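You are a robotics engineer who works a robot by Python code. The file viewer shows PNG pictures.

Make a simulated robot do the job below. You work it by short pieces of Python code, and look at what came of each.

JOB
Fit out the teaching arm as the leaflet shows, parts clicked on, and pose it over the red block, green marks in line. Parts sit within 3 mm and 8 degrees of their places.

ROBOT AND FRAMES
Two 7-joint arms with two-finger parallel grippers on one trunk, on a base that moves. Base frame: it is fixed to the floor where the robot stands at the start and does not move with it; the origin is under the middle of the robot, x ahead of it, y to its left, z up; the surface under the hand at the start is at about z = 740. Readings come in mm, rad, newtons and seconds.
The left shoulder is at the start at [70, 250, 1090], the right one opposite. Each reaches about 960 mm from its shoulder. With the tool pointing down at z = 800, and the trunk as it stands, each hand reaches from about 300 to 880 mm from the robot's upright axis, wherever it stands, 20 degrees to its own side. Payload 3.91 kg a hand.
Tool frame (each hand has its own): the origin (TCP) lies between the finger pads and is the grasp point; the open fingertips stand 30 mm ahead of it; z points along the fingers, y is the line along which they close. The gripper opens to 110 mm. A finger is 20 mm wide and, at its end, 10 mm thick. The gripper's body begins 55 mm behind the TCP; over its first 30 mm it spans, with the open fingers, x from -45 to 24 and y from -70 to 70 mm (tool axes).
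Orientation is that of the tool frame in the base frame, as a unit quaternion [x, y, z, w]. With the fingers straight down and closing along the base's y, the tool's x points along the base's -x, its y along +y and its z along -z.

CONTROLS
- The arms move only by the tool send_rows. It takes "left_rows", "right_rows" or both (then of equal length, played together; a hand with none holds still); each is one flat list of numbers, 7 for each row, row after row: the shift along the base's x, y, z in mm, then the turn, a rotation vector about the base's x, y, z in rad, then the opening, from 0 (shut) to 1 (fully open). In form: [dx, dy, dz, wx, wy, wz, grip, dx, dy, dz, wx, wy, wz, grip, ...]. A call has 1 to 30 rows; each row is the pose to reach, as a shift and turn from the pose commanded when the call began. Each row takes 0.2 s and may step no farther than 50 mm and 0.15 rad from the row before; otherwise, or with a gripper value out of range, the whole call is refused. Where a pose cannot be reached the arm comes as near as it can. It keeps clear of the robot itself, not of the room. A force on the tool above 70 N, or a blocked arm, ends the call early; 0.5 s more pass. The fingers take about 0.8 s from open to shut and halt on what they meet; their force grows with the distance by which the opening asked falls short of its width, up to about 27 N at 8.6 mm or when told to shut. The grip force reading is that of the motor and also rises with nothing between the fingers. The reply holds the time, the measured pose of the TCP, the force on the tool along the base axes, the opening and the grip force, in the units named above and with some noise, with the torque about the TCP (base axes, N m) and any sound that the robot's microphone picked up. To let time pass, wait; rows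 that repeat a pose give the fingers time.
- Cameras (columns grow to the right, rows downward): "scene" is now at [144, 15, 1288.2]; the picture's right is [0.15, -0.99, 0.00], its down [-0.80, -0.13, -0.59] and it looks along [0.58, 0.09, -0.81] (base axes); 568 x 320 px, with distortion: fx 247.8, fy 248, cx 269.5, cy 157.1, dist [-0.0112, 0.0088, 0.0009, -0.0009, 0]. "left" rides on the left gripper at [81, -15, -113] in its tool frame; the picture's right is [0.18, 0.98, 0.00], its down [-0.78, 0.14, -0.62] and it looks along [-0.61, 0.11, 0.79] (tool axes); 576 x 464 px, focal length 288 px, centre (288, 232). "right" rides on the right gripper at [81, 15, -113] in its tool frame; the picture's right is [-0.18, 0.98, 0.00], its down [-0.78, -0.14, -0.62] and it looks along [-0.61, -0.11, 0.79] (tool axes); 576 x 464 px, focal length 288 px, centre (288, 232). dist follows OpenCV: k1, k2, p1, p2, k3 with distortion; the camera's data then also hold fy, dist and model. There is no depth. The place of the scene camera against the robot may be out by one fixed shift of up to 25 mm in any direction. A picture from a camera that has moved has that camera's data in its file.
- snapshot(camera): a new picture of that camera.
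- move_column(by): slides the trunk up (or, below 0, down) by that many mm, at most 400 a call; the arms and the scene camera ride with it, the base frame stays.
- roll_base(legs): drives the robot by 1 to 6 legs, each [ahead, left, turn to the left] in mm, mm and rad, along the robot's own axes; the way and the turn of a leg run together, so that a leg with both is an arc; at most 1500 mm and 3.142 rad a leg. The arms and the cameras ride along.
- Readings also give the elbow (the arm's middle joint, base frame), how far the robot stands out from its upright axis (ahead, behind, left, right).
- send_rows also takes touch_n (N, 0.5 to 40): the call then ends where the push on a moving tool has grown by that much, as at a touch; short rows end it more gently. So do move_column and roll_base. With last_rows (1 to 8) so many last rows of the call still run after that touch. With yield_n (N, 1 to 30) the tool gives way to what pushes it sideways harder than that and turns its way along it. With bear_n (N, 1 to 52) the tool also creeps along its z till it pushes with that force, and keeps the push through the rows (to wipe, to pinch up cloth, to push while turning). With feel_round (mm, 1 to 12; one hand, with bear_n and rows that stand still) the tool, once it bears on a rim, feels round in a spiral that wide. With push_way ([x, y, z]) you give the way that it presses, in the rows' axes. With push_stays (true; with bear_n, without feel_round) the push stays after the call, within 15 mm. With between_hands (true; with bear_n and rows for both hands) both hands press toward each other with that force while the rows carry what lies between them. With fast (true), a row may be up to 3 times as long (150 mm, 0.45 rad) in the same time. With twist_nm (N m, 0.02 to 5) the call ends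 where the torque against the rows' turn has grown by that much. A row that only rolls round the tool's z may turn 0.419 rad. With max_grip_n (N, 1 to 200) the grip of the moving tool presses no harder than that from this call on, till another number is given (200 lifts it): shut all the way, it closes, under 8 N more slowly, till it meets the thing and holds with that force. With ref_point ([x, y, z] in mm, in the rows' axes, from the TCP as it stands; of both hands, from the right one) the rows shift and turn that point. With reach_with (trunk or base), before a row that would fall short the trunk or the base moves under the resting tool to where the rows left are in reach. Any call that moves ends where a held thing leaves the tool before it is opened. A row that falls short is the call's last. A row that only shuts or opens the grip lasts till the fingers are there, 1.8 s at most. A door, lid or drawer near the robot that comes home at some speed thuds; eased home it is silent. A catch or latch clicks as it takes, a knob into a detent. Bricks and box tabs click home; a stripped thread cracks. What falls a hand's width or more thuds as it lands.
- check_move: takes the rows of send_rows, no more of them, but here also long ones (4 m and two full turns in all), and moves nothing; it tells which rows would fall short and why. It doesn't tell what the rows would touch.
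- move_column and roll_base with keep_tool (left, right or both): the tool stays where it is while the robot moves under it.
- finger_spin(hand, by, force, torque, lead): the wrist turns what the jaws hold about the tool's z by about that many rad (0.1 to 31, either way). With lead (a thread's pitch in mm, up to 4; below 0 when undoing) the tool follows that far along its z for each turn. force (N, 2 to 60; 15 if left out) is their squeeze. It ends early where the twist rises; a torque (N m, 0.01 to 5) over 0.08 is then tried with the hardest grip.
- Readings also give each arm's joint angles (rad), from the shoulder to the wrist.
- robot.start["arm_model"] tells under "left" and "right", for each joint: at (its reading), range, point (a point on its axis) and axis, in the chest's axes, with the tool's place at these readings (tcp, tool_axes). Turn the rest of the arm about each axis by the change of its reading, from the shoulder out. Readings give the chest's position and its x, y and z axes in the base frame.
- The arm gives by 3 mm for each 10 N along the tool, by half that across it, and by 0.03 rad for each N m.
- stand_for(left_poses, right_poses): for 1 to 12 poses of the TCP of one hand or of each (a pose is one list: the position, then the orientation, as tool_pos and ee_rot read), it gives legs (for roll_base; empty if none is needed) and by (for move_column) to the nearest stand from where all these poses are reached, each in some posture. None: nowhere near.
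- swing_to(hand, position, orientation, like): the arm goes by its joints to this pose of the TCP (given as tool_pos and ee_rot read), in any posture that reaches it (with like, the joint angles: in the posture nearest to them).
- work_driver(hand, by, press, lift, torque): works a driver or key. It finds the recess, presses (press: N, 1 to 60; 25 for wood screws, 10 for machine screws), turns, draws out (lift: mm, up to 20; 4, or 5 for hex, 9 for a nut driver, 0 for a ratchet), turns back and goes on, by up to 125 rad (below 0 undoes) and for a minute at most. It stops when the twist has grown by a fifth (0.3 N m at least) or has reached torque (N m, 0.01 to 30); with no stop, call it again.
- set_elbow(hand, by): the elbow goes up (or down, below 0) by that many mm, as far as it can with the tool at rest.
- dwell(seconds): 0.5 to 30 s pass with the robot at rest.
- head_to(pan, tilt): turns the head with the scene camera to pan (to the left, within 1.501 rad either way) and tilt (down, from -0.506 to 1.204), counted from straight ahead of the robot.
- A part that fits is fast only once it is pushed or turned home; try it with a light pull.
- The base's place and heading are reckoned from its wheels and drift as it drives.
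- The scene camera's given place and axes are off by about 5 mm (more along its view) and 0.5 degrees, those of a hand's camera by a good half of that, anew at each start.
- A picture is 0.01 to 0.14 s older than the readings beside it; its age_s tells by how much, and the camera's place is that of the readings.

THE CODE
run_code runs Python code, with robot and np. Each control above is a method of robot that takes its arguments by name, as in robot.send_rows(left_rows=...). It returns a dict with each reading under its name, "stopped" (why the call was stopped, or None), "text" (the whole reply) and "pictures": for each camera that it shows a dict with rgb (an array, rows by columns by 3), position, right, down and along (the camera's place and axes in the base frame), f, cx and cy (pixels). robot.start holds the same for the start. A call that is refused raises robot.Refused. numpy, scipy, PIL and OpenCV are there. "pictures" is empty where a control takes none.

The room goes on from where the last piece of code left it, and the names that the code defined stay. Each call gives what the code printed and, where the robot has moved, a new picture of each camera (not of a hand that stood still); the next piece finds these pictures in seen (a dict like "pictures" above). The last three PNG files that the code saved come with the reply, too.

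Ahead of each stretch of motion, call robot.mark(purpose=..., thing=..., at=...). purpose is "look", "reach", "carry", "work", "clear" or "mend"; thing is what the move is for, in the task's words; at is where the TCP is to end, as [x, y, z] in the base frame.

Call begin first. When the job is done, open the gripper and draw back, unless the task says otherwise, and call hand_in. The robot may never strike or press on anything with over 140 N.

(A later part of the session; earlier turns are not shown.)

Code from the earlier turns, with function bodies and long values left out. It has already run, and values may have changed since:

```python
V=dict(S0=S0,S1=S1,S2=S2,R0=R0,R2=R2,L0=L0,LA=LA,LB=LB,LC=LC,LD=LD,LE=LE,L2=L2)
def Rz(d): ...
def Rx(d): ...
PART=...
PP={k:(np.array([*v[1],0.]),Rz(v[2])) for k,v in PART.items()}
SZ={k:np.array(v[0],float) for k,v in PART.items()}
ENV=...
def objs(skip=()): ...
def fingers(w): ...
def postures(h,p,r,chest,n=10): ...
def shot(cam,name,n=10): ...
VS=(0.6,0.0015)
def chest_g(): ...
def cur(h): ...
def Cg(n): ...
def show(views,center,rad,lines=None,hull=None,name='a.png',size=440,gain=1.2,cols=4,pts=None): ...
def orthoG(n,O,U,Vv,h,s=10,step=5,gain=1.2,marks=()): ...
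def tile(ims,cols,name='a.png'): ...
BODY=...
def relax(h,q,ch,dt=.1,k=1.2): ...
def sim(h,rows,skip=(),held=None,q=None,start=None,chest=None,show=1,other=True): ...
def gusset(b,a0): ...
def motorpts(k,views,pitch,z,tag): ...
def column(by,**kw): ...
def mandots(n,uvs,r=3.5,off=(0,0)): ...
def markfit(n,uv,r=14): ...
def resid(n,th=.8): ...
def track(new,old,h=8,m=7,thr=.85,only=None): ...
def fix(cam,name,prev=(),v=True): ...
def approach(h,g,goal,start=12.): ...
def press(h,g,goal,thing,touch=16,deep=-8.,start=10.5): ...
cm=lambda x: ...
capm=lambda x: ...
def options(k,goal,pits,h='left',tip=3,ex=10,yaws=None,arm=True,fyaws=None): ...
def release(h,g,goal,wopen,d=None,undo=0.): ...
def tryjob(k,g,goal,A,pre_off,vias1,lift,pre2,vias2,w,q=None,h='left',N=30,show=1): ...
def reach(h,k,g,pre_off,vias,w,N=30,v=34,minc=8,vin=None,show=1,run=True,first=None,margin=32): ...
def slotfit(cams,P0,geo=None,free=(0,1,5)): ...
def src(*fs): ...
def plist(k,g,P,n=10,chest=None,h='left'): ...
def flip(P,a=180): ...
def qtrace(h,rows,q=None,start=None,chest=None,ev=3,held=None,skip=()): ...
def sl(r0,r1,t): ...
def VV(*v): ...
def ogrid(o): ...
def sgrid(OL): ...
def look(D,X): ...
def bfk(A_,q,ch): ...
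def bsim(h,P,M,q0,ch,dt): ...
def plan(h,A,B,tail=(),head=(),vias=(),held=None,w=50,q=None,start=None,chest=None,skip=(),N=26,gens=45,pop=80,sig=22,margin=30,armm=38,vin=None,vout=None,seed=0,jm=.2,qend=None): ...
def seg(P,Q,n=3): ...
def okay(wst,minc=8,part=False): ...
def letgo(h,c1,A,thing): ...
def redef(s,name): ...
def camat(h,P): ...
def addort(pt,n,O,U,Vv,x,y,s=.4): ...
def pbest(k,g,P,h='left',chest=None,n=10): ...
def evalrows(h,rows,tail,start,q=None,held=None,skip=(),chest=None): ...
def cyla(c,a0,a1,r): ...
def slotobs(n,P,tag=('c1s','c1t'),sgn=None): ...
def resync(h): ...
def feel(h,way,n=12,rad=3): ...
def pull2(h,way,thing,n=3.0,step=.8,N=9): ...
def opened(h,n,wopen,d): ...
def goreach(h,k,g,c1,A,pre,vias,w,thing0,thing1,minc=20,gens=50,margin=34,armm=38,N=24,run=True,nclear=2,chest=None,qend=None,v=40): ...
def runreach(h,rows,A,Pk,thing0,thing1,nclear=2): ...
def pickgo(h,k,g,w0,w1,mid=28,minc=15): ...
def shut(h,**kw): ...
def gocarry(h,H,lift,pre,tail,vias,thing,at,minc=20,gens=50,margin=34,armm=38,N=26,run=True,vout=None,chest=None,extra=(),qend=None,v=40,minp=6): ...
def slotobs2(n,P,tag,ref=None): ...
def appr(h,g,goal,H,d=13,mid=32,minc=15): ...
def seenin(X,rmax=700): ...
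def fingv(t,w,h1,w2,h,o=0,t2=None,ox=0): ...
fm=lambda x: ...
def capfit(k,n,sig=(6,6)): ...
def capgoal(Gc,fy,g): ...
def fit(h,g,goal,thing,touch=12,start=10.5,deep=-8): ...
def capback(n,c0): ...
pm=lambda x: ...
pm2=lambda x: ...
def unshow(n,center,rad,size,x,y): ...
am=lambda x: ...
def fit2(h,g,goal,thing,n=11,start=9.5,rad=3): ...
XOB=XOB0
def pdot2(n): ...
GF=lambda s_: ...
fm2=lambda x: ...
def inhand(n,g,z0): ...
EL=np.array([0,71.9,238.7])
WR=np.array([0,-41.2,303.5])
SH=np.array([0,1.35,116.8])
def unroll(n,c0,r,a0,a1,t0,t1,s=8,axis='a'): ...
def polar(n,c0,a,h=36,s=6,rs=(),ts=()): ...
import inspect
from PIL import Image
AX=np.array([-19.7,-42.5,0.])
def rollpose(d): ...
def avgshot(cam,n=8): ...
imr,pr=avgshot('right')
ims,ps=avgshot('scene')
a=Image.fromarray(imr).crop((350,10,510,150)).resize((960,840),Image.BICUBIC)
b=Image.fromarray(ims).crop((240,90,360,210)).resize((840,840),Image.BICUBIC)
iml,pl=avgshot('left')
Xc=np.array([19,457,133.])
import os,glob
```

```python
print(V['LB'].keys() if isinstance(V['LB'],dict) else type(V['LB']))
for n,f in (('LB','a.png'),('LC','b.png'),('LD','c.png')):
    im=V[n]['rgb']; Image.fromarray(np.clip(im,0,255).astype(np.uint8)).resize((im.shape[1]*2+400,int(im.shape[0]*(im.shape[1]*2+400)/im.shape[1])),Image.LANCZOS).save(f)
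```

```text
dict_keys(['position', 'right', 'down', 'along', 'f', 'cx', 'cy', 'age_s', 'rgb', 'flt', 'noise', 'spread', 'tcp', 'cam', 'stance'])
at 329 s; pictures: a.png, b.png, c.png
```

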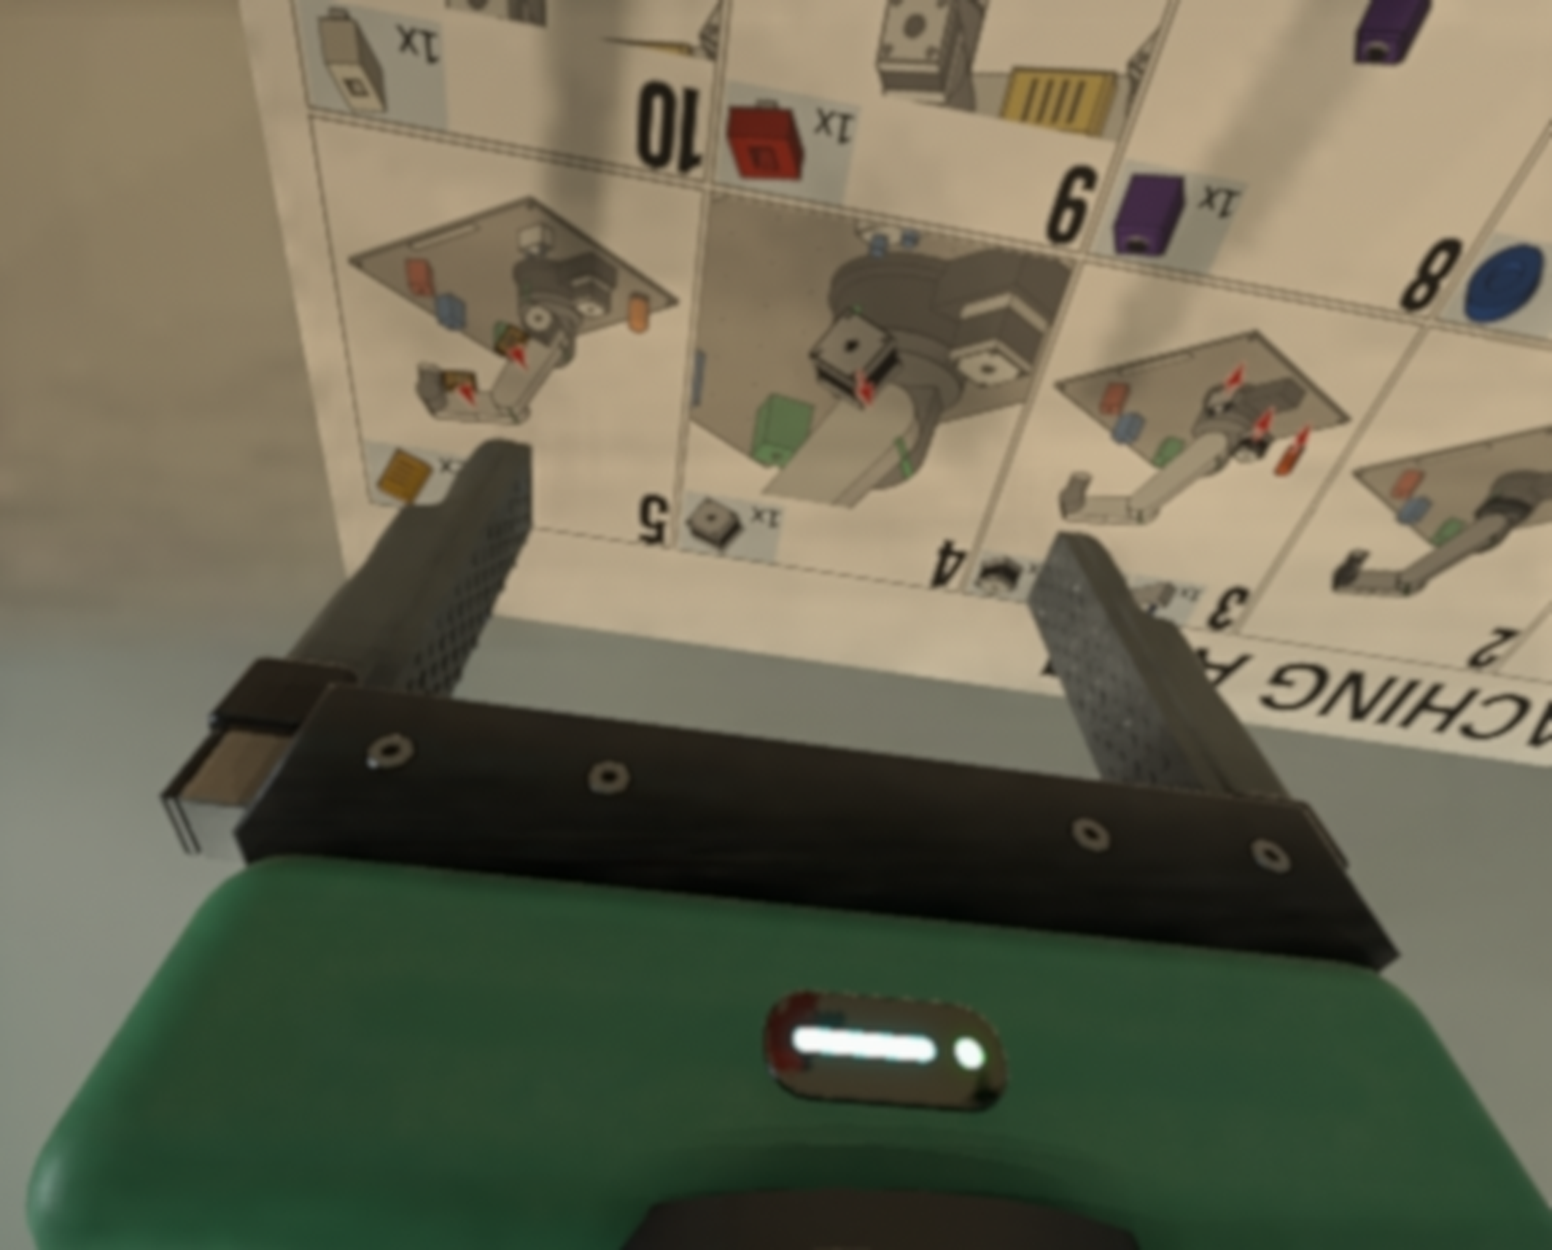

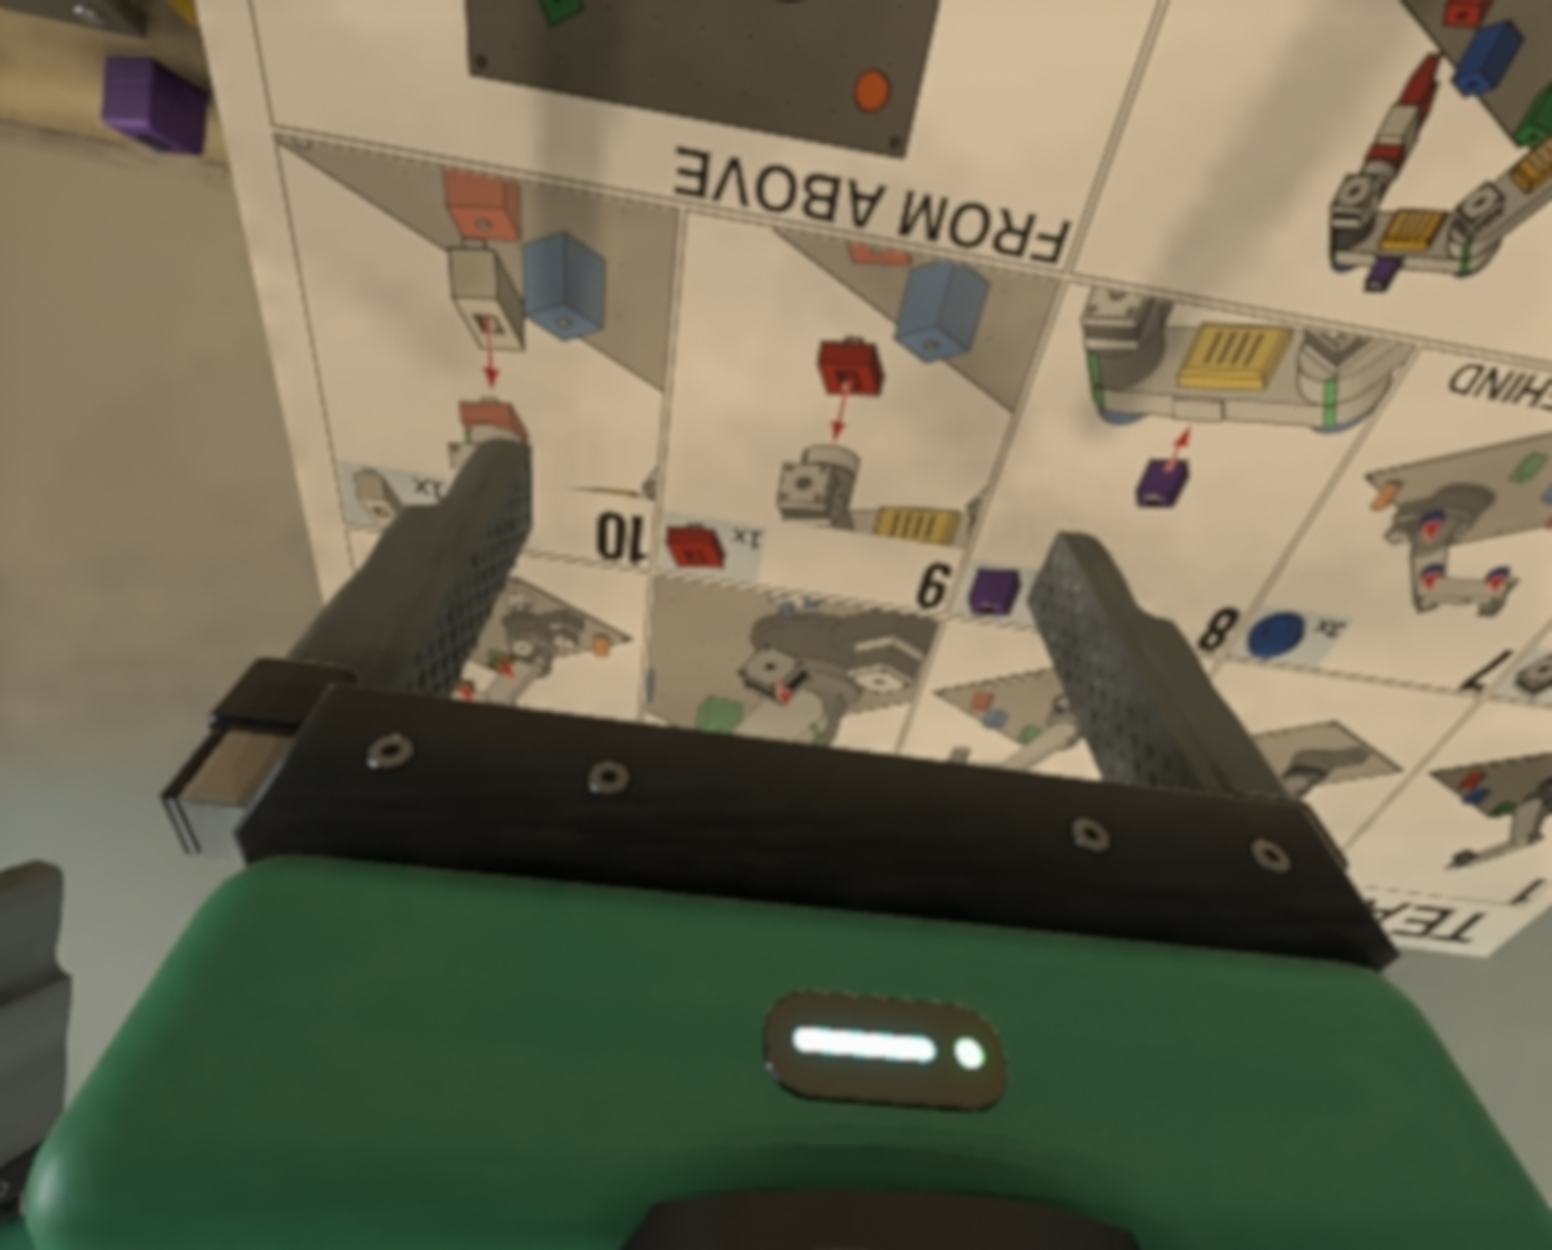

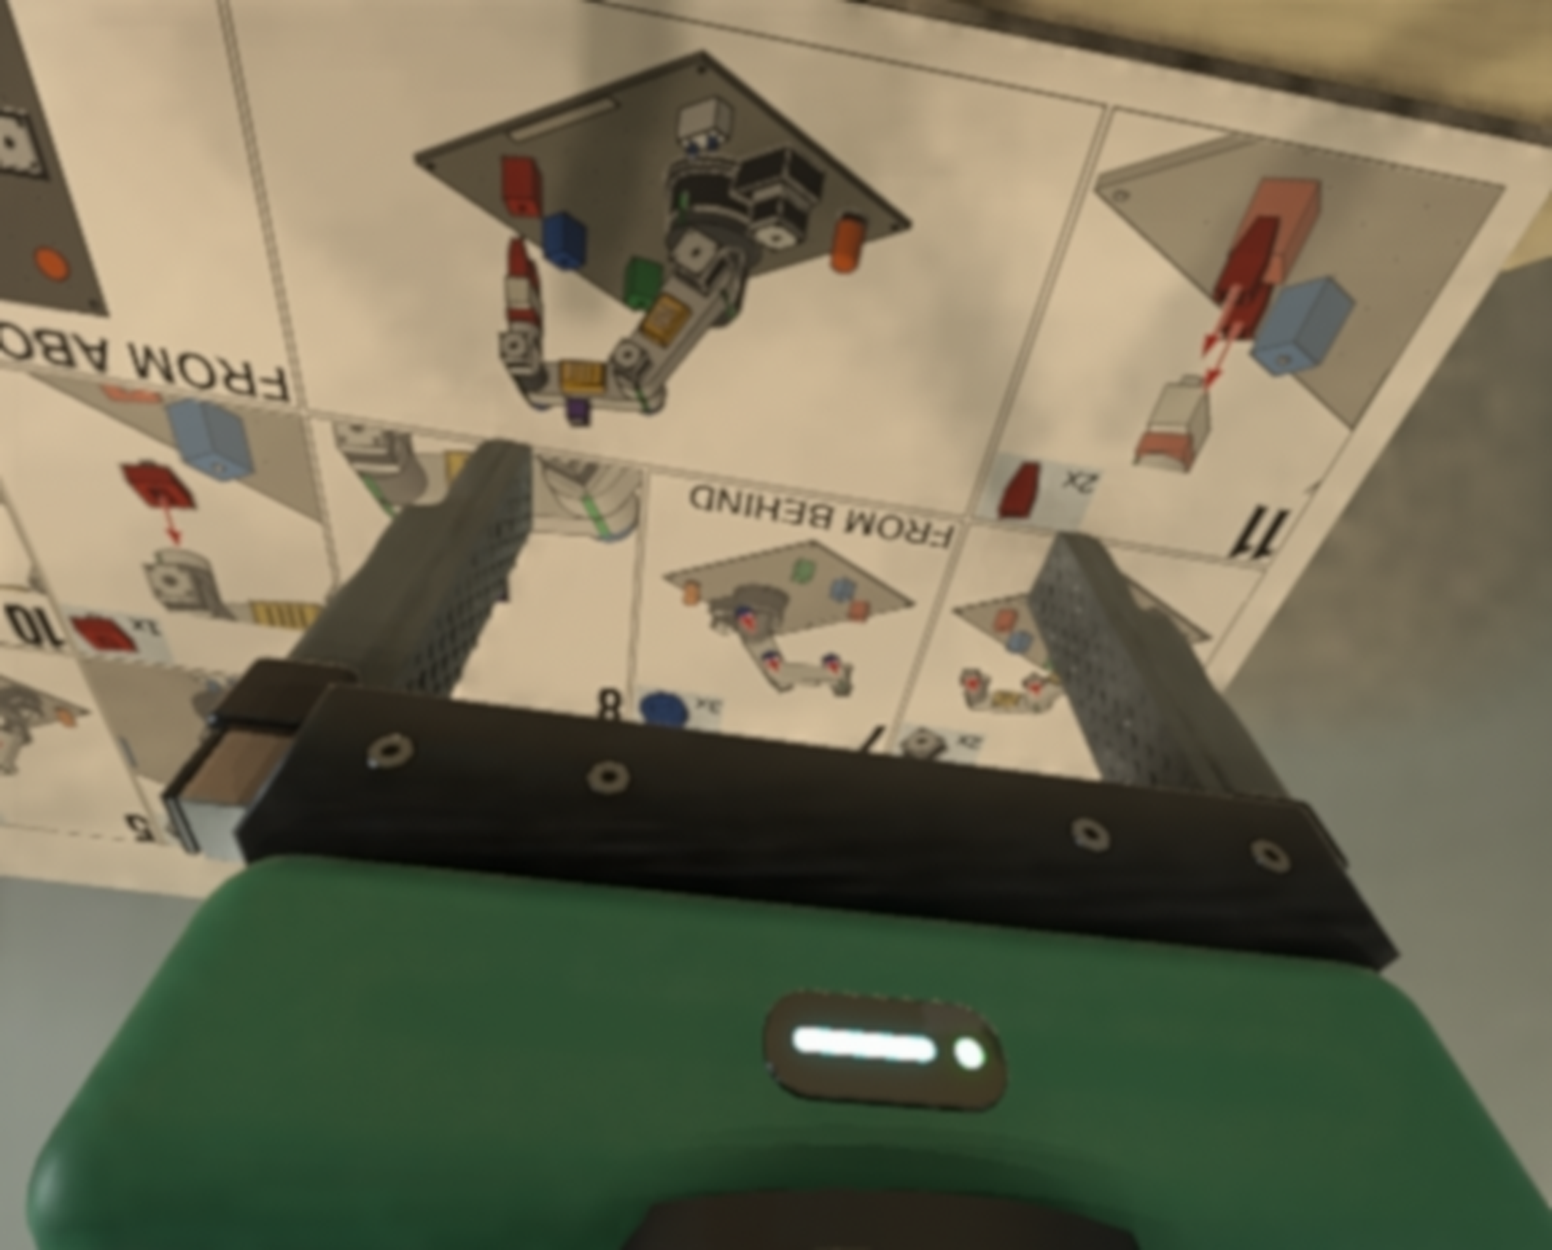

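```python
X=np.array([-20,-41.5,330.])
sv=seenin(X,rmax=330); print(sv)
for n,d in sv:
    c=Cg(n); v=X-np.array(c['position']); print(n,d,np.round(v/np.linalg.norm(v),2))
print(PP['small2'],PP['small1'], PP['adapter'],PP['cover2'],PP['cover1'],PP['purple'],PP['fing1'],PP['fing2'])
print(SZ if isinstance(SZ,dict) else '')
print(PART['small2'] if 'small2' in PART else PART.keys())
```

```text
[('S0', 267), ('R3', 316), ('L3', 263), ('L19', 193), ('L20', 183), ('L25', 191), ('L26', 192), ('L30', 253), ('L31', 225), ('L35', 310), ('L36', 303), ('L37', 300), ('L40', 233), ('L41', 195), ('L42', 188), ('L50', 273), ('L55', 265), ('L56', 236), ('L57', 224), ('L60', 255), ('L61', 231), ('L62', 221), ('L65', 229), ('L66', 195), ('L67', 189), ('L70', 246), ('L71', 219), ('L72', 206), ('L75', 250), ('L76', 223), ('L77', 218), ('L80', 273), ('L81', 252), ('L82', 242), ('L83', 207), ('L84', 206)]
S0 267 [ 0.74 -0.44 -0.52]
R3 316 [ 0.52  0.06 -0.85]
L3 263 [ 0.1  -0.63 -0.77]
L19 193 [ 0.72 -0.11  0.68]
L20 183 [ 0.7  -0.11  0.7 ]
L25 191 [ 0.75 -0.21  0.63]
L26 192 [ 0.75 -0.21  0.63]
L30 253 [ 0.67 -0.67  0.32]
L31 225 [ 0.56 -0.61  0.56]
L35 310 [ 0.47 -0.68  0.56]
L36 303 [ 0.45 -0.7   0.56]
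L37 300 [ 0.43 -0.71  0.57]
L40 233 [ 0.83 -0.49  0.27]
L41 195 [ 0.8  -0.56  0.23]
L42 188 [ 0.78 -0.59  0.23]
L50 273 [-0.77 -0.63 -0.13]
L55 265 [-0.9  -0.26 -0.35]
L56 236 [-0.99 -0.14  0.  ]
L57 224 [-0.99 -0.15 -0.  ]
L60 255 [-0.16 -0.94 -0.29]
L61 231 [-0.07 -0.98 -0.18]
L62 221 [-0.07 -0.99 -0.14]
L65 229 [-0.14 -0.42 -0.9 ]
L66 195 [-0.19 -0.51 -0.84]
L67 189 [-0.2  -0.53 -0.83]
L70 246 [ 0.01 -0.38 -0.92]
L71 219 [-0.12 -0.37 -0.92]
L72 206 [-0.13 -0.38 -0.92]
L75 250 [-0.06 -0.24 -0.97]
L76 223 [-0.06 -0.25 -0.96]
L77 218 [-0.08 -0.26 -0.96]
L80 273 [-0.15 -0.39 -0.91]
L81 252 [-0.15 -0.39 -0.91]
L82 242 [-0.15 -0.4  -0.9 ]
L83 207 [-0.12 -0.38 -0.92]
L84 206 [-0.4  -0.09 -0.91]
(array([-41.443, -41.316, 304.032]), Rotation.from_matrix(array([[ 0.,  0., -1.],
                            [ 0.,  1.,  0.],
                            [ 1.,  0.,  0.]]))) (array([-31.5  ,  72.298, 238.797]), Rotation.from_matrix(array([[-0.   ,  0.   , -1.   ],
                            [-0.5  , -0.866,  0.   ],
                            [-0.866,  0.5  ,  0.   ]]))) (array([-19.09 , -41.806, 357.123]), Rotation.from_matrix(array([[ 0.866,  0.5  ,  0.   ],
                            [-0.5  ,  0.866, -0.   ],
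                            [-0.   ,  0.   ,  1.   ]]))) (array([ -1.8 ,  14.78, 272.15]), Rotation.from_matrix(array([[-0.   ,  0.   , -1.   ],
                            [-0.5  , -0.866,  0.   ],
                            [-0.866,  0.5  ,  0.   ]]))) (array([-31.5,  37.7, 179.5]), Rotation.from_matrix(array([[-0.   ,  0.   , -1.   ],
                            [ 0.866, -0.5  , -0.   ],
                            [-0.5  , -0.866,  0.   ]]))) (array([ 13.7  ,  19.64 , 301.619]), Rotation.from_matrix(array([[ 1.   , -0.   ,  0.   ],
                            [ 0.   ,  0.866,  0.5  ],
                            [-0.   , -0.5  ,  0.866]]))) (array([ -9.255, -24.444, 401.859]), Rotation.from_matrix(array([[-0.5  ,  0.866,  0.   ],
                            [-0.866, -0.5  , -0.   ],
                            [-0.   ,  0.   ,  1.   ]]))) (array([-30.182, -61.091, 402.159]), Rotation.from_matrix(array([[ 0.5  , -0.866,  0.   ],
                            [ 0.866,  0.5  ,  0.   ],
                            [ 0.   ,  0.   ,  1.   ]])))
{'box': array([20., 50., 37.]), 'beacon': array([30., 30., 52.]), 'motorA': array([42., 42., 40.]), 'motorB': array([42., 42., 40.]), 'small1': array([32., 32., 32.]), 'small2': array([32., 32., 32.]), 'cover1': array([34., 52., 15.]), 'cover2': array([34., 52., 15.]), 'cap1': array([38., 38., 19.]), 'cap2': array([38., 38., 19.]), 'cap3': array([38., 38., 19.]), 'purple': array([24., 24., 24.]), 'adapter': array([30., 36., 14.]), 'white': array([26. , 58. , 27.5]), 'fing1': array([13. , 22.4, 44.5]), 'fing2': array([13. , 22.4, 44.5])}
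((32, 32, 34), (-142, 490), 40)
at 329 s; pictures: none, as the robot has not moved
```

```python
ims=[orthoG('L26',np.array([-38,-41.5,320.]),np.array([0,-1.,0]),np.array([0,0,-1.]),50,s=7,step=10),
     orthoG('L62',np.array([-25,-41.5,320.]),np.array([-1,0,0.]),np.array([0,0,-1.]),60,s=6,step=10),
     orthoG('L42',np.array([-25,-41.5,320.]),np.array([0.59,-0.78,0.]),np.array([0,0,-1.]),50,s=7,step=10),
     orthoG('L31',np.array([-25,-41.5,320.]),np.array([0.7,-0.7,0.]),np.array([0,0,-1.]),50,s=7,step=10)]
tile(ims,2,'a.png')
show(['L20','L42','L62','L57'],np.array([-25,-41.5,320.]),70,name='b.png',size=640,cols=2)
```

```text
Traceback (most recent call last):
  File "code219", line 6, in <module>
    tile(ims,2,'a.png')
    ~~~~^^^^^^^^^^^^^^^
  File "code45", line 21, in tile
    Image.fromarray(np.vstack([np.hstack(ims[i:i+cols]) for i in range(0,len(ims),cols)])).save(name)
                               ~~~~~~~~~^^^^^^^^^^^^^^^
ValueError: all the input array dimensions except for the concatenation axis must match exactly, but along dimension 0, the array at index 0 has size 700 and the array at index 1 has size 720
at 329 s; pictures: none, as the robot has not moved
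```

```python
ims=[orthoG('L26',np.array([-38,-41.5,320.]),np.array([0,-1.,0]),np.array([0,0,-1.]),60,s=6,step=10),
     orthoG('L62',np.array([-25,-41.5,320.]),np.array([-1,0,0.]),np.array([0,0,-1.]),60,s=6,step=10),
     orthoG('L42',np.array([-25,-41.5,320.]),np.array([-0.59,-0.78,0.]),np.array([0,0,-1.]),60,s=6,step=10),
     orthoG('L31',np.array([-25,-41.5,320.]),np.array([-0.7,-0.7,0.]),np.array([0,0,-1.]),60,s=6,step=10)]
tile(ims,2,'a.png')
show(['L20','L42','L62','L57'],np.array([-25,-41.5,320.]),70,name='b.png',size=640,cols=2)
```

```text
at 329 s; pictures: a.png, b.png
```

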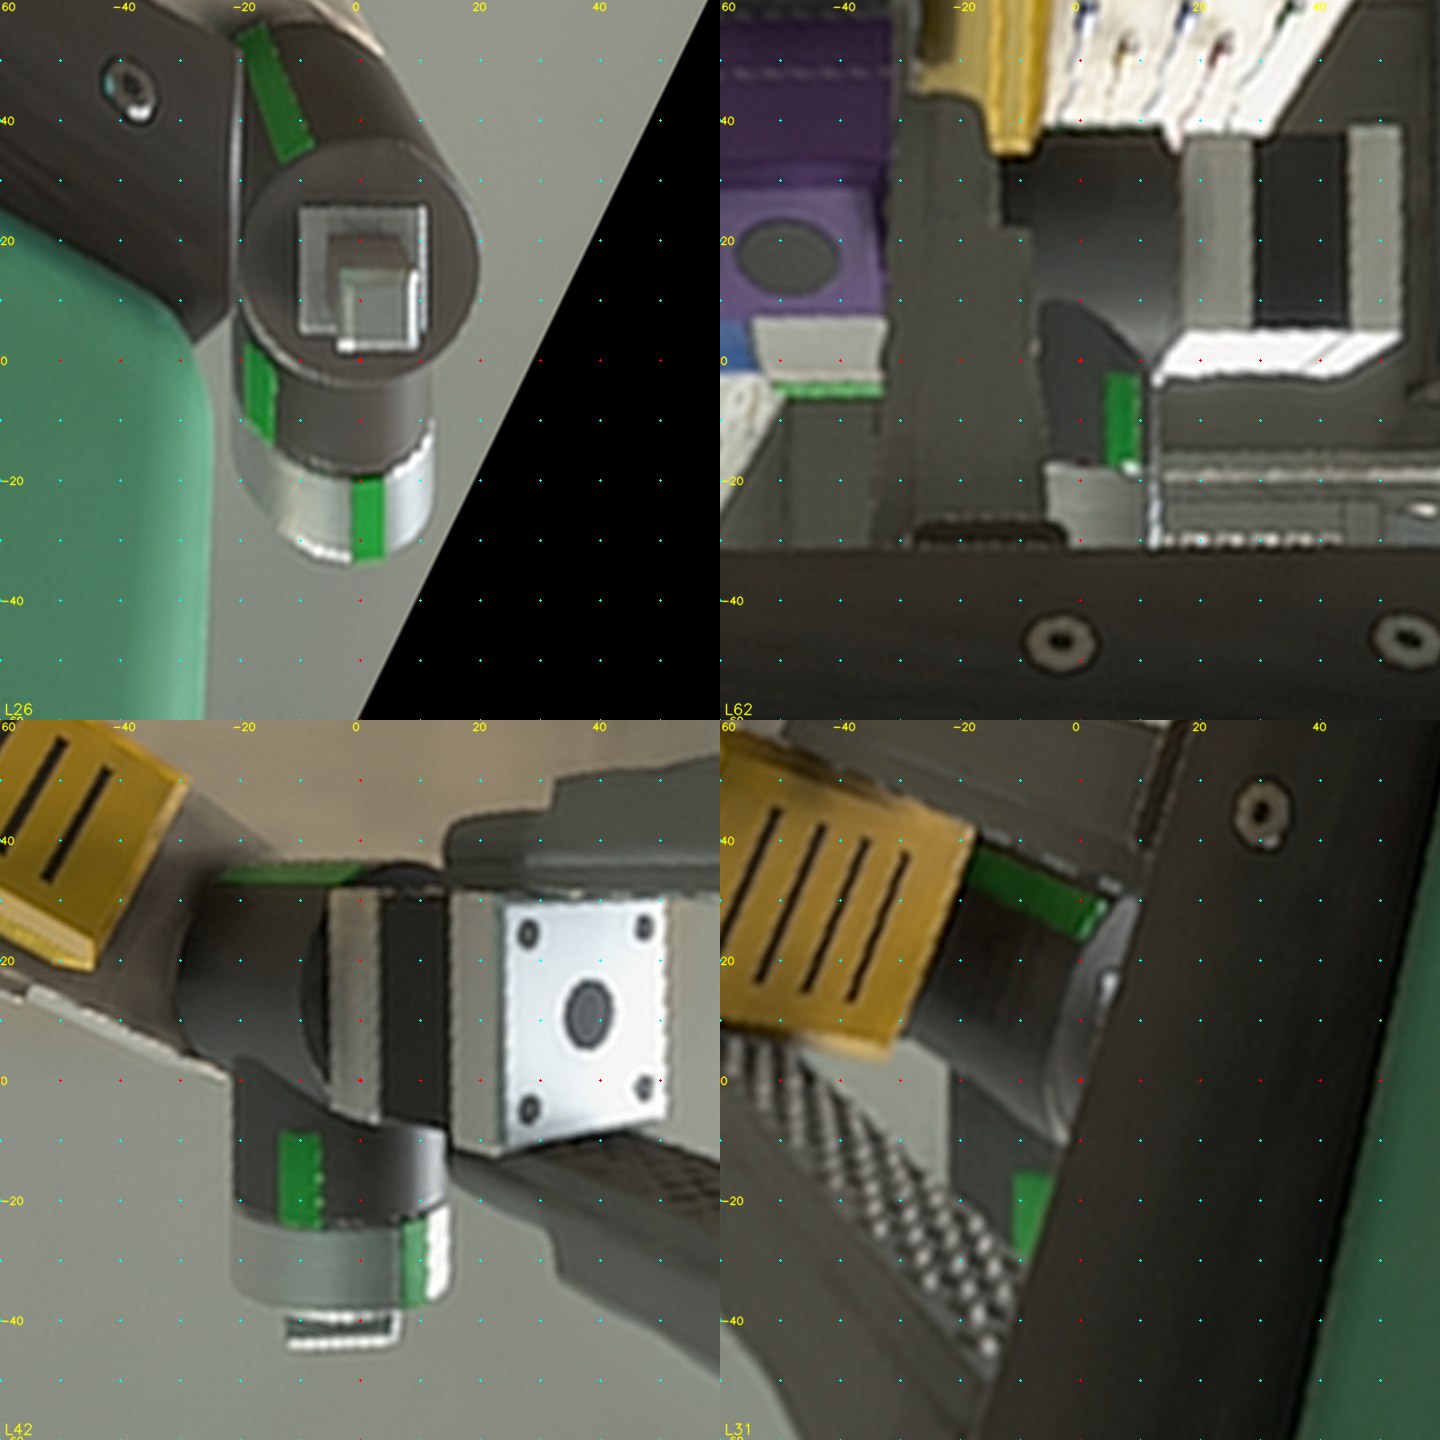

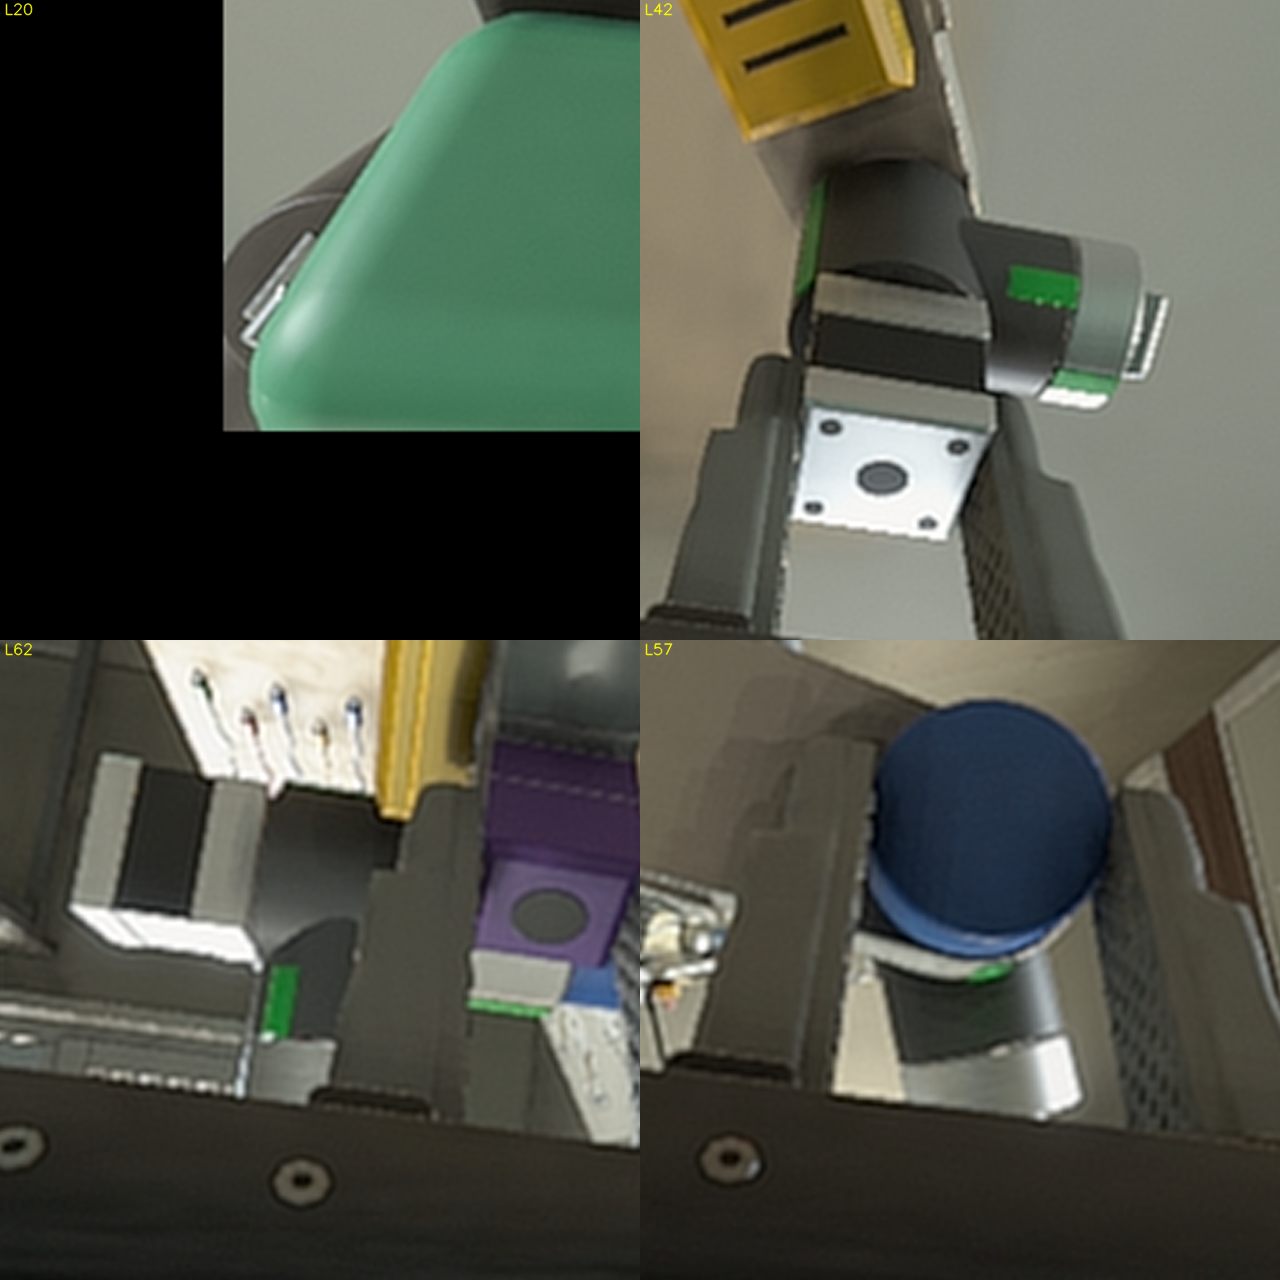

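```python
def names(f):
    s=set(f.__code__.co_names)
    for c in f.__code__.co_consts:
        if hasattr(c,'co_names'): s|=set(c.co_names)
    return sorted(x for x in s if x in globals())
for nm in ['sim','hand_clear','plan','qtrace','goreach','runreach','opened','gpath','go','postures','fix','dots','ba','offs']:
    print(nm,names(globals()[nm]))
print(XOB)
print(ENV['fore']); print(ENV['base'])
print(BODY.shape if hasattr(BODY,'shape') else BODY)
```

```text
sim ['ARM', 'BODY', 'R', 'ST', 'T', 'armspheres', 'chest_g', 'clear', 'cur', 'fingers', 'inv', 'lim', 'np', 'objs', 'other_obs', 'partpts', 'relax', 'selfclear']
hand_clear ['BODY', 'clear', 'fingers', 'objs']
plan ['ARM', 'BODY', 'R', 'ST', 'T', 'XOB', 'bsim', 'chest_g', 'fingers', 'lim', 'look', 'np', 'objs', 'optpath', 'other_obs', 'partpts', 'r_', 'sgrid', 'tcur', 'unit']
qtrace ['ARM', 'chest_g', 'sim', 'tcur']
goreach ['PP', 'comp', 'evalrows', 'gpath', 'okay', 'plan', 'runreach', 'seg', 'sim', 'withgrip']
runreach ['C_', 'go', 'mark']
opened ['tcur', 'unit']
gpath ['cur', 'path']
go ['RG', '_st', 'briefg', 'inv', 'orows', 'send']
postures ['ARM', 'lim', 'np']
fix ['C', 'OBS', 'OFF', 'PT', 'ba', 'dots', 'leafadd', 'np', 'offs', 'proj', 'shot', 'track']
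dots ['Cg', 'DOT0', 'V', 'addo', 'blob', 'cv2', 'np', 'proj']
ba ['C', 'CAL', 'OBS', 'PSD', 'PT', 'R', 'SCENESIG', 'T', 'V', 'approx_derivative', 'cor', 'dotg', 'fres', 'group_columns', 'inv', 'np', 'proj', 'r_', 'setG', 'sps', 'tri']
offs ['V', 'cur', 'inv', 'meas', 'o2g', 'true_tool']
[('cyl', array([ 93. , 460.5, 265. ]), array([ 14.   , 210.787]), array([[ 0.999, -0.   , -0.052],
       [ 0.052,  0.   ,  0.999],
       [-0.   , -1.   ,  0.   ]])), ('cyl', array([ 32.5, 246.5, 132.5]), array([ 10.   , 150.601]), array([[-0.011,  0.88 , -0.475],
       [ 1.   ,  0.   , -0.023],
       [-0.02 , -0.475, -0.88 ]]))]
[('box', array([ 14.  ,  14.65, 271.  ]), array([13.   , 65.561, 22.   ]), array([[ 1.   ,  0.   ,  0.   ],
       [ 0.   , -0.864, -0.503],
       [ 0.   ,  0.503, -0.864]])), ('cyl', array([ 14. ,  71.3, 238. ]), array([22., 13.]), array([[ 0.,  0.,  1.],
       [ 0.,  1.,  0.],
       [-1.,  0.,  0.]])), ('cyl', array([ 14., -42., 304.]), array([22., 13.]), array([[ 0.,  0.,  1.],
       [ 0.,  1.,  0.],
       [-1.,  0.,  0.]])), ('cyl', array([ 28. ,  72.3, 239.2]), array([13.,  2.]), array([[ 0.,  0.,  1.],
       [ 0.,  1.,  0.],
       [-1.,  0.,  0.]])), ('cyl', array([ 28. , -41.4, 304.2]), array([13.,  2.]), array([[ 0.,  0.,  1.],
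       [ 0.,  1.,  0.],
       [-1.,  0.,  0.]]))]
[('cyl', array([ 0.,  0., 39.]), array([52., 33.]), array([[1., 0., 0.],
       [0., 1., 0.],
       [0., 0., 1.]])), ('box', array([ 0., 80., 23.]), array([27., 36., 17.]), array([[1., 0., 0.],
       [0., 1., 0.],
       [0., 0., 1.]])), ('cyl', array([ 16.75,   1.3 , 117.5 ]), array([30.  , 16.75]), array([[ 0.,  0.,  1.],
       [ 0.,  1.,  0.],
       [-1.,  0.,  0.]])), ('box', array([16.5,  1.3, 94. ]), array([16.5, 30. , 22. ]), array([[1., 0., 0.],
       [0., 1., 0.],
       [0., 0., 1.]]))]
{'left': array([[ -45.   ,  -56.   , -107.   ],
       [ -45.   ,  -56.   ,  -99.571],
       [ -45.   ,  -56.   ,  -92.143],
       ...,
       [  80.   ,    0.   , -130.667],
       [  80.   ,    0.   , -121.333],
       [  80.   ,    0.   , -112.   ]], shape=(1084, 3)), 'right': array([[ -45.   ,  -56.   , -107.   ],
       [ -45.   ,  -56.   ,  -99.571],
       [ -45.   ,  -56.   ,  -92.143],
       ...,
       [  80.   ,   16.   , -130.667],
       [  80.   ,   16.   , -121.333],
       [  80.   ,   16.   , -112.   ]], shape=(1084, 3))}
at 329 s; pictures: none, as the robot has not moved
```

```python
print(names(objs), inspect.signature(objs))
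import copy
ENV_0=copy.deepcopy(ENV); PP_0=copy.deepcopy(PP)
def about(c,Rr): return (np.asarray(c,float)-Rr.apply(c),Rr)
def cmp2(A_1,B_1): return (A_1[0]+A_1[1].apply(B_1[0]),A_1[1]*B_1[1])
BX=np.array([0,1.35,0.])
def links(y,s,e,w,ro=-60):
    # angles are changes from the start; s,e,w in theta (from +z toward +b)
    T1=about(BX,Rz(y)); T2=cmp2(T1,about(SH,Rx(-s))); T3=cmp2(T2,about(EL,Rx(-e))); T4=cmp2(T3,about(WR,Rx(-w))); T5=cmp2(T4,about(AX,Rz(ro)))
    return dict(turret=T1,upper=T2,fore=T3,wrist=T4,flange=T5)
OWN=dict(motorB='upper',cover1='upper',small1='upper',cap1='turret',cap2='fore',cap3='fore',cover2='fore',purple='fore',small2='wrist',adapter='flange',white='flange',fing1='flange',fing2='flange')
for k in ('cap1','cap2','cap3','motorA','motorB'): print(k,np.round(PP_0[k][0],1))
def setarm(y,s,e,w,ro=-60):
    Lk=links(y,s,e,w,ro)
    def mv(ob,T_1): return (ob[0],T_1[0]+T_1[1].apply(ob[1]),ob[2],T_1[1].as_matrix()@ob[3])
    for k in ('upper','fore','wrist'): ENV[k]=[mv(o,Lk[k]) for o in ENV_0[k]]
    ENV['base']=ENV_0['base'][:2]+[mv(o,Lk['turret']) for o in ENV_0['base'][2:]]
    for k,l in OWN.items(): PP[k]=cmp2(Lk[l],PP_0[k])
    return Lk
Lk=setarm(-30,-60,30,-150)
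print('final flange pt',cmp2(Lk['flange'],(np.array([-19.7,-42.,446]),Rz(0)))[0], 'WR',cmp2(Lk['fore'],(WR,Rz(0)))[0])
setarm(0,0,0,0)
print(PP['white'],PP['fing1'][0],PP['fing2'][0])
o=objs(()) if len(inspect.signature(objs).parameters) else objs()
print(type(o),len(o)); print([x for x in (o if not isinstance(o,dict) else o.items()) if 'fing1' in str(x)][:2])
```

```text
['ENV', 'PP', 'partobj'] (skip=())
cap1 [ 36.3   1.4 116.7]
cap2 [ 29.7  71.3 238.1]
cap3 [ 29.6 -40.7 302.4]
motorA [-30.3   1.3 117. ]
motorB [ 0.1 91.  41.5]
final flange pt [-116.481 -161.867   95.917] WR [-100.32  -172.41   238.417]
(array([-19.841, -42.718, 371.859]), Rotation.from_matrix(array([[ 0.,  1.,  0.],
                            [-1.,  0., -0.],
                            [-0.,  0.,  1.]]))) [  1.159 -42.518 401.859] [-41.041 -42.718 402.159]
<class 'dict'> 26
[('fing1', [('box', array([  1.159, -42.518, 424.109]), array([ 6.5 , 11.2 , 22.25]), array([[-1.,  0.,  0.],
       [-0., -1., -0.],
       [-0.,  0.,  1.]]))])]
at 329 s; pictures: none, as the robot has not moved
```

```python
OWN.pop('motorB'); OWN['motorA']='upper'; PP['motorB']=PP_0['motorB']; setarm(0,0,0,0)
from scipy.spatial.transform import Rotation as Rot
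def frame(x,z):
    x=np.array(x,float); z=np.array(z,float); return Rot.from_matrix(np.c_[x,np.cross(z,x),z])
GRIP0=(np.array([-34.,-41.4,334.]),frame([0,0,-1],[1,0,0]))
def handat(y,s,e,w,G0_=None): return cmp2(links(y,s,e,w)['wrist'],G0_ or GRIP0)
chest=chest_g() if len(inspect.signature(chest_g).parameters)==0 else None
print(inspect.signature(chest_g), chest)
ps=postures('left',GRIP0[0],GRIP0[1],chest,n=12)
for p_ in ps: print(p_)
```

```text
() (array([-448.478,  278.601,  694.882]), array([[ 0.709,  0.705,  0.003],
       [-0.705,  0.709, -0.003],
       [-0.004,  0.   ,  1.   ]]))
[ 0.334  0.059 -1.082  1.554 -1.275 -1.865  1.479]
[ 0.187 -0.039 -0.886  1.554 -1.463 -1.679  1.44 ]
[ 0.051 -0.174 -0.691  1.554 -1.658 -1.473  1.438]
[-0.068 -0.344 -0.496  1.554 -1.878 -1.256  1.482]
at 329 s; pictures: none, as the robot has not moved
```

```python
def jpath(a,b,n): 
    a=np.array(a,float); b=np.array(b,float); return [a+(b-a)*(i+1)/n for i in range(n)]
SK=('wrist','adapter','white','fing1','fing2')
def simpose(q0,seq,G0_=None,wg=36,v=True):
    q=np.array(q0); prev=np.array(seq[0],float); worst={}
    for b in seq[1:]:
        n=int(np.ceil(np.max(np.abs(np.array(b)-prev))/7.5))
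        st=handat(*prev,G0_)
        for j in jpath(prev,b,n):
            setarm(*j); H_=handat(*j,G0_)
            q,w_=sim('left',[(H_[0],H_[1],wg/110)],q=q,start=(st[0],st[1],wg/110),skip=SK,show=0)
            st=H_
            for k,x in w_.items():
                if k not in worst or x[0]<worst[k][0]: worst[k]=(x[0],x[1],tuple(np.round(j)))
        prev=np.array(b,float)
        if v: print(b,np.round(q,2),np.round(st[0]))
    setarm(*seq[0])
    return q,worst
for q0 in ps[:3]:
    q,wst=simpose(q0,[(0,0,0,0),(0,0,30,0),(0,-60,30,0),(0,-60,30,-150),(-30,-60,30,-150)])
    print({k:(x[0],x[1],[int(t) for t in x[2]]) for k,x in wst.items()}); print()
```

```text
(0, 0, 30, 0) [ 0.19  0.14 -0.99  1.83 -1.39 -1.82  1.84] [-34.  21. 378.]
(0, -60, 30, 0) [ 0.73 -0.4  -1.32  0.47 -0.81 -1.74  1.47] [ -34. -215.  265.]
(0, -60, 30, -150) [ 0.7  -0.4  -1.45  0.33 -0.7  -1.7  -1.02] [ -34. -199.  208.]
(-30, -60, 30, -150) [ 0.56 -0.08 -1.64  1.09 -0.92 -1.65 -1.19] [-130. -155.  208.]
{'body': (1.7, 'small2', [-8, -60, 30, -150]), 'fing': (-2.6, 'small2', [0, 0, 8, 0]), 'arm': (73.0, 'small2', [0, -60, 30, -75]), 'own': (53, '', [0, -60, 30, 0]), 'joint': (0.0, 2, [0, -60, 30, 0]), 'ik': (np.float64(-52.0), '', [0, -60, 30, -82])}

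(0, 0, 30, 0) [ 0.08  0.05 -0.86  1.83 -1.5  -1.66  1.82] [-34.  21. 378.]
(0, -60, 30, 0) [ 0.73 -0.4  -1.32  0.47 -0.82 -1.74  1.47] [ -34. -215.  265.]
(0, -60, 30, -150) [ 0.7  -0.4  -1.45  0.33 -0.7  -1.7  -1.02] [ -34. -199.  208.]
(-30, -60, 30, -150) [ 0.56 -0.08 -1.64  1.09 -0.92 -1.65 -1.19] [-130. -155.  208.]
{'body': (1.7, 'small2', [-8, -60, 30, -150]), 'fing': (-2.6, 'small2', [0, 0, 8, 0]), 'arm': (73.0, 'small2', [0, -60, 30, -75]), 'own': (48, '', [0, -52, 30, 0]), 'joint': (0.0, 2, [0, -60, 30, 0]), 'ik': (np.float64(-52.0), '', [0, -60, 30, -82])}

(0, 0, 30, 0) [-0.05 -0.08 -0.71  1.83 -1.63 -1.47  1.82] [-34.  21. 378.]
(0, -60, 30, 0) [ 0.73 -0.4  -1.32  0.47 -0.82 -1.74  1.47] [ -34. -215.  265.]
(0, -60, 30, -150) [ 0.7  -0.4  -1.45  0.33 -0.7  -1.7  -1.02] [ -34. -199.  208.]
(-30, -60, 30, -150) [ 0.56 -0.08 -1.64  1.09 -0.92 -1.65 -1.19] [-130. -155.  208.]
{'body': (1.7, 'small2', [-8, -60, 30, -150]), 'fing': (-2.6, 'small2', [0, 0, 8, 0]), 'arm': (73.0, 'small2', [0, -60, 30, -75]), 'own': (12, '', [0, -22, 30, 0]), 'joint': (0.0, 2, [0, -52, 30, 0]), 'ik': (np.float64(-52.0), '', [0, -60, 30, -82])}
at 329 s; pictures: none, as the robot has not moved
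```

```python
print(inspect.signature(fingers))
Fp=fingers(36) if len(inspect.signature(fingers).parameters)==1 else fingers('left',36)
for z0 in range(-60,35,10):
    m=(Fp[:,2]>=z0)&(Fp[:,2]<z0+10)
    if m.any(): print(z0,'x',Fp[m,0].min(),Fp[m,0].max(),'|y|',np.abs(Fp[m,1]).min(),np.abs(Fp[m,1]).max())
Bp=BODY['right']
for z0 in range(-150,-30,10):
    m=(Bp[:,2]>=z0)&(Bp[:,2]<z0+10)
    if m.any(): print('B',z0,'zmax',Bp[m,2].max(),'x',Bp[m,0].min(),Bp[m,0].max(),'y',Bp[m,1].min(),Bp[m,1].max())
print(objs()['small2'])
print(cur('right'))
for x in ([0,0,-1],[0,0,1]):
    print(x)
    for p_ in postures('right',GRIP0[0],frame(x,[1,0,0]),chest,n=14): print(p_)
```

```text
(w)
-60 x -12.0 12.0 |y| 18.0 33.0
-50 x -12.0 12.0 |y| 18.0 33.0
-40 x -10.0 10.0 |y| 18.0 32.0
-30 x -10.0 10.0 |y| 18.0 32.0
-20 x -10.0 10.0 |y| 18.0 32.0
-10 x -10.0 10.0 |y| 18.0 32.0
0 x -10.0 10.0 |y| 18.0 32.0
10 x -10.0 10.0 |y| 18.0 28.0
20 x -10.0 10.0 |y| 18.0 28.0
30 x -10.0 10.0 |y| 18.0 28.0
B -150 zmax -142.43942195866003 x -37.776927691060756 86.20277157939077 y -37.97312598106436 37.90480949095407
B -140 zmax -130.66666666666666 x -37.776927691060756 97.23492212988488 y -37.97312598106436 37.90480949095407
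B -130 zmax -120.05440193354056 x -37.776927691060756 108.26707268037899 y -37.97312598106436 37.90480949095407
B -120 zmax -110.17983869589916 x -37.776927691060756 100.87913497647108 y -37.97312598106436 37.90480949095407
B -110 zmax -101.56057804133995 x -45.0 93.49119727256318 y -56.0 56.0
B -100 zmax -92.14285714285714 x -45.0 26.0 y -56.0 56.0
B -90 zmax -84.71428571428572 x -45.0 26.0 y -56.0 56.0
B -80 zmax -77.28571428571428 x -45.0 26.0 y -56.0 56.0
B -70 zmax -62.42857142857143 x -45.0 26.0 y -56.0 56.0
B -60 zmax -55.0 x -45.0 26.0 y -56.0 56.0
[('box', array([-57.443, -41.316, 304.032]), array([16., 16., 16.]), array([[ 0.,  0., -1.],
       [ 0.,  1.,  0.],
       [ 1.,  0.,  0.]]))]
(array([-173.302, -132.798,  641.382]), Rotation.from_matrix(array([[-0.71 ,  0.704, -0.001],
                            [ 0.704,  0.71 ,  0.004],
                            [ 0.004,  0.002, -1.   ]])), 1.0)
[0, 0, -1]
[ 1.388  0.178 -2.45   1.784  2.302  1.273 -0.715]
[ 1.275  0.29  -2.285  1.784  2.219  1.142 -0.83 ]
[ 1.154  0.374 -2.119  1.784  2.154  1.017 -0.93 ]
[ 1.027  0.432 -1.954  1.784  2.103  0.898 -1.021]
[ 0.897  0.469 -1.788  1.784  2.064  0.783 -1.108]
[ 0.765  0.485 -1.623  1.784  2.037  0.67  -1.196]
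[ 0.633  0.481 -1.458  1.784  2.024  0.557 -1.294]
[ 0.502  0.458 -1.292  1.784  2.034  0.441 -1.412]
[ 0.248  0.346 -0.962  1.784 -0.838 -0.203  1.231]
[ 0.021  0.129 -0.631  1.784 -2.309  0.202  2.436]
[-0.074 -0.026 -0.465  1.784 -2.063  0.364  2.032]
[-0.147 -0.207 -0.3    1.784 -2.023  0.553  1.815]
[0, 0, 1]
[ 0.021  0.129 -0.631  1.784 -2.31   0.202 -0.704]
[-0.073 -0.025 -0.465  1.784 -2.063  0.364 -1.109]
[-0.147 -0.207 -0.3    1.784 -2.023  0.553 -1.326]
at 329 s; pictures: none, as the robot has not moved
```

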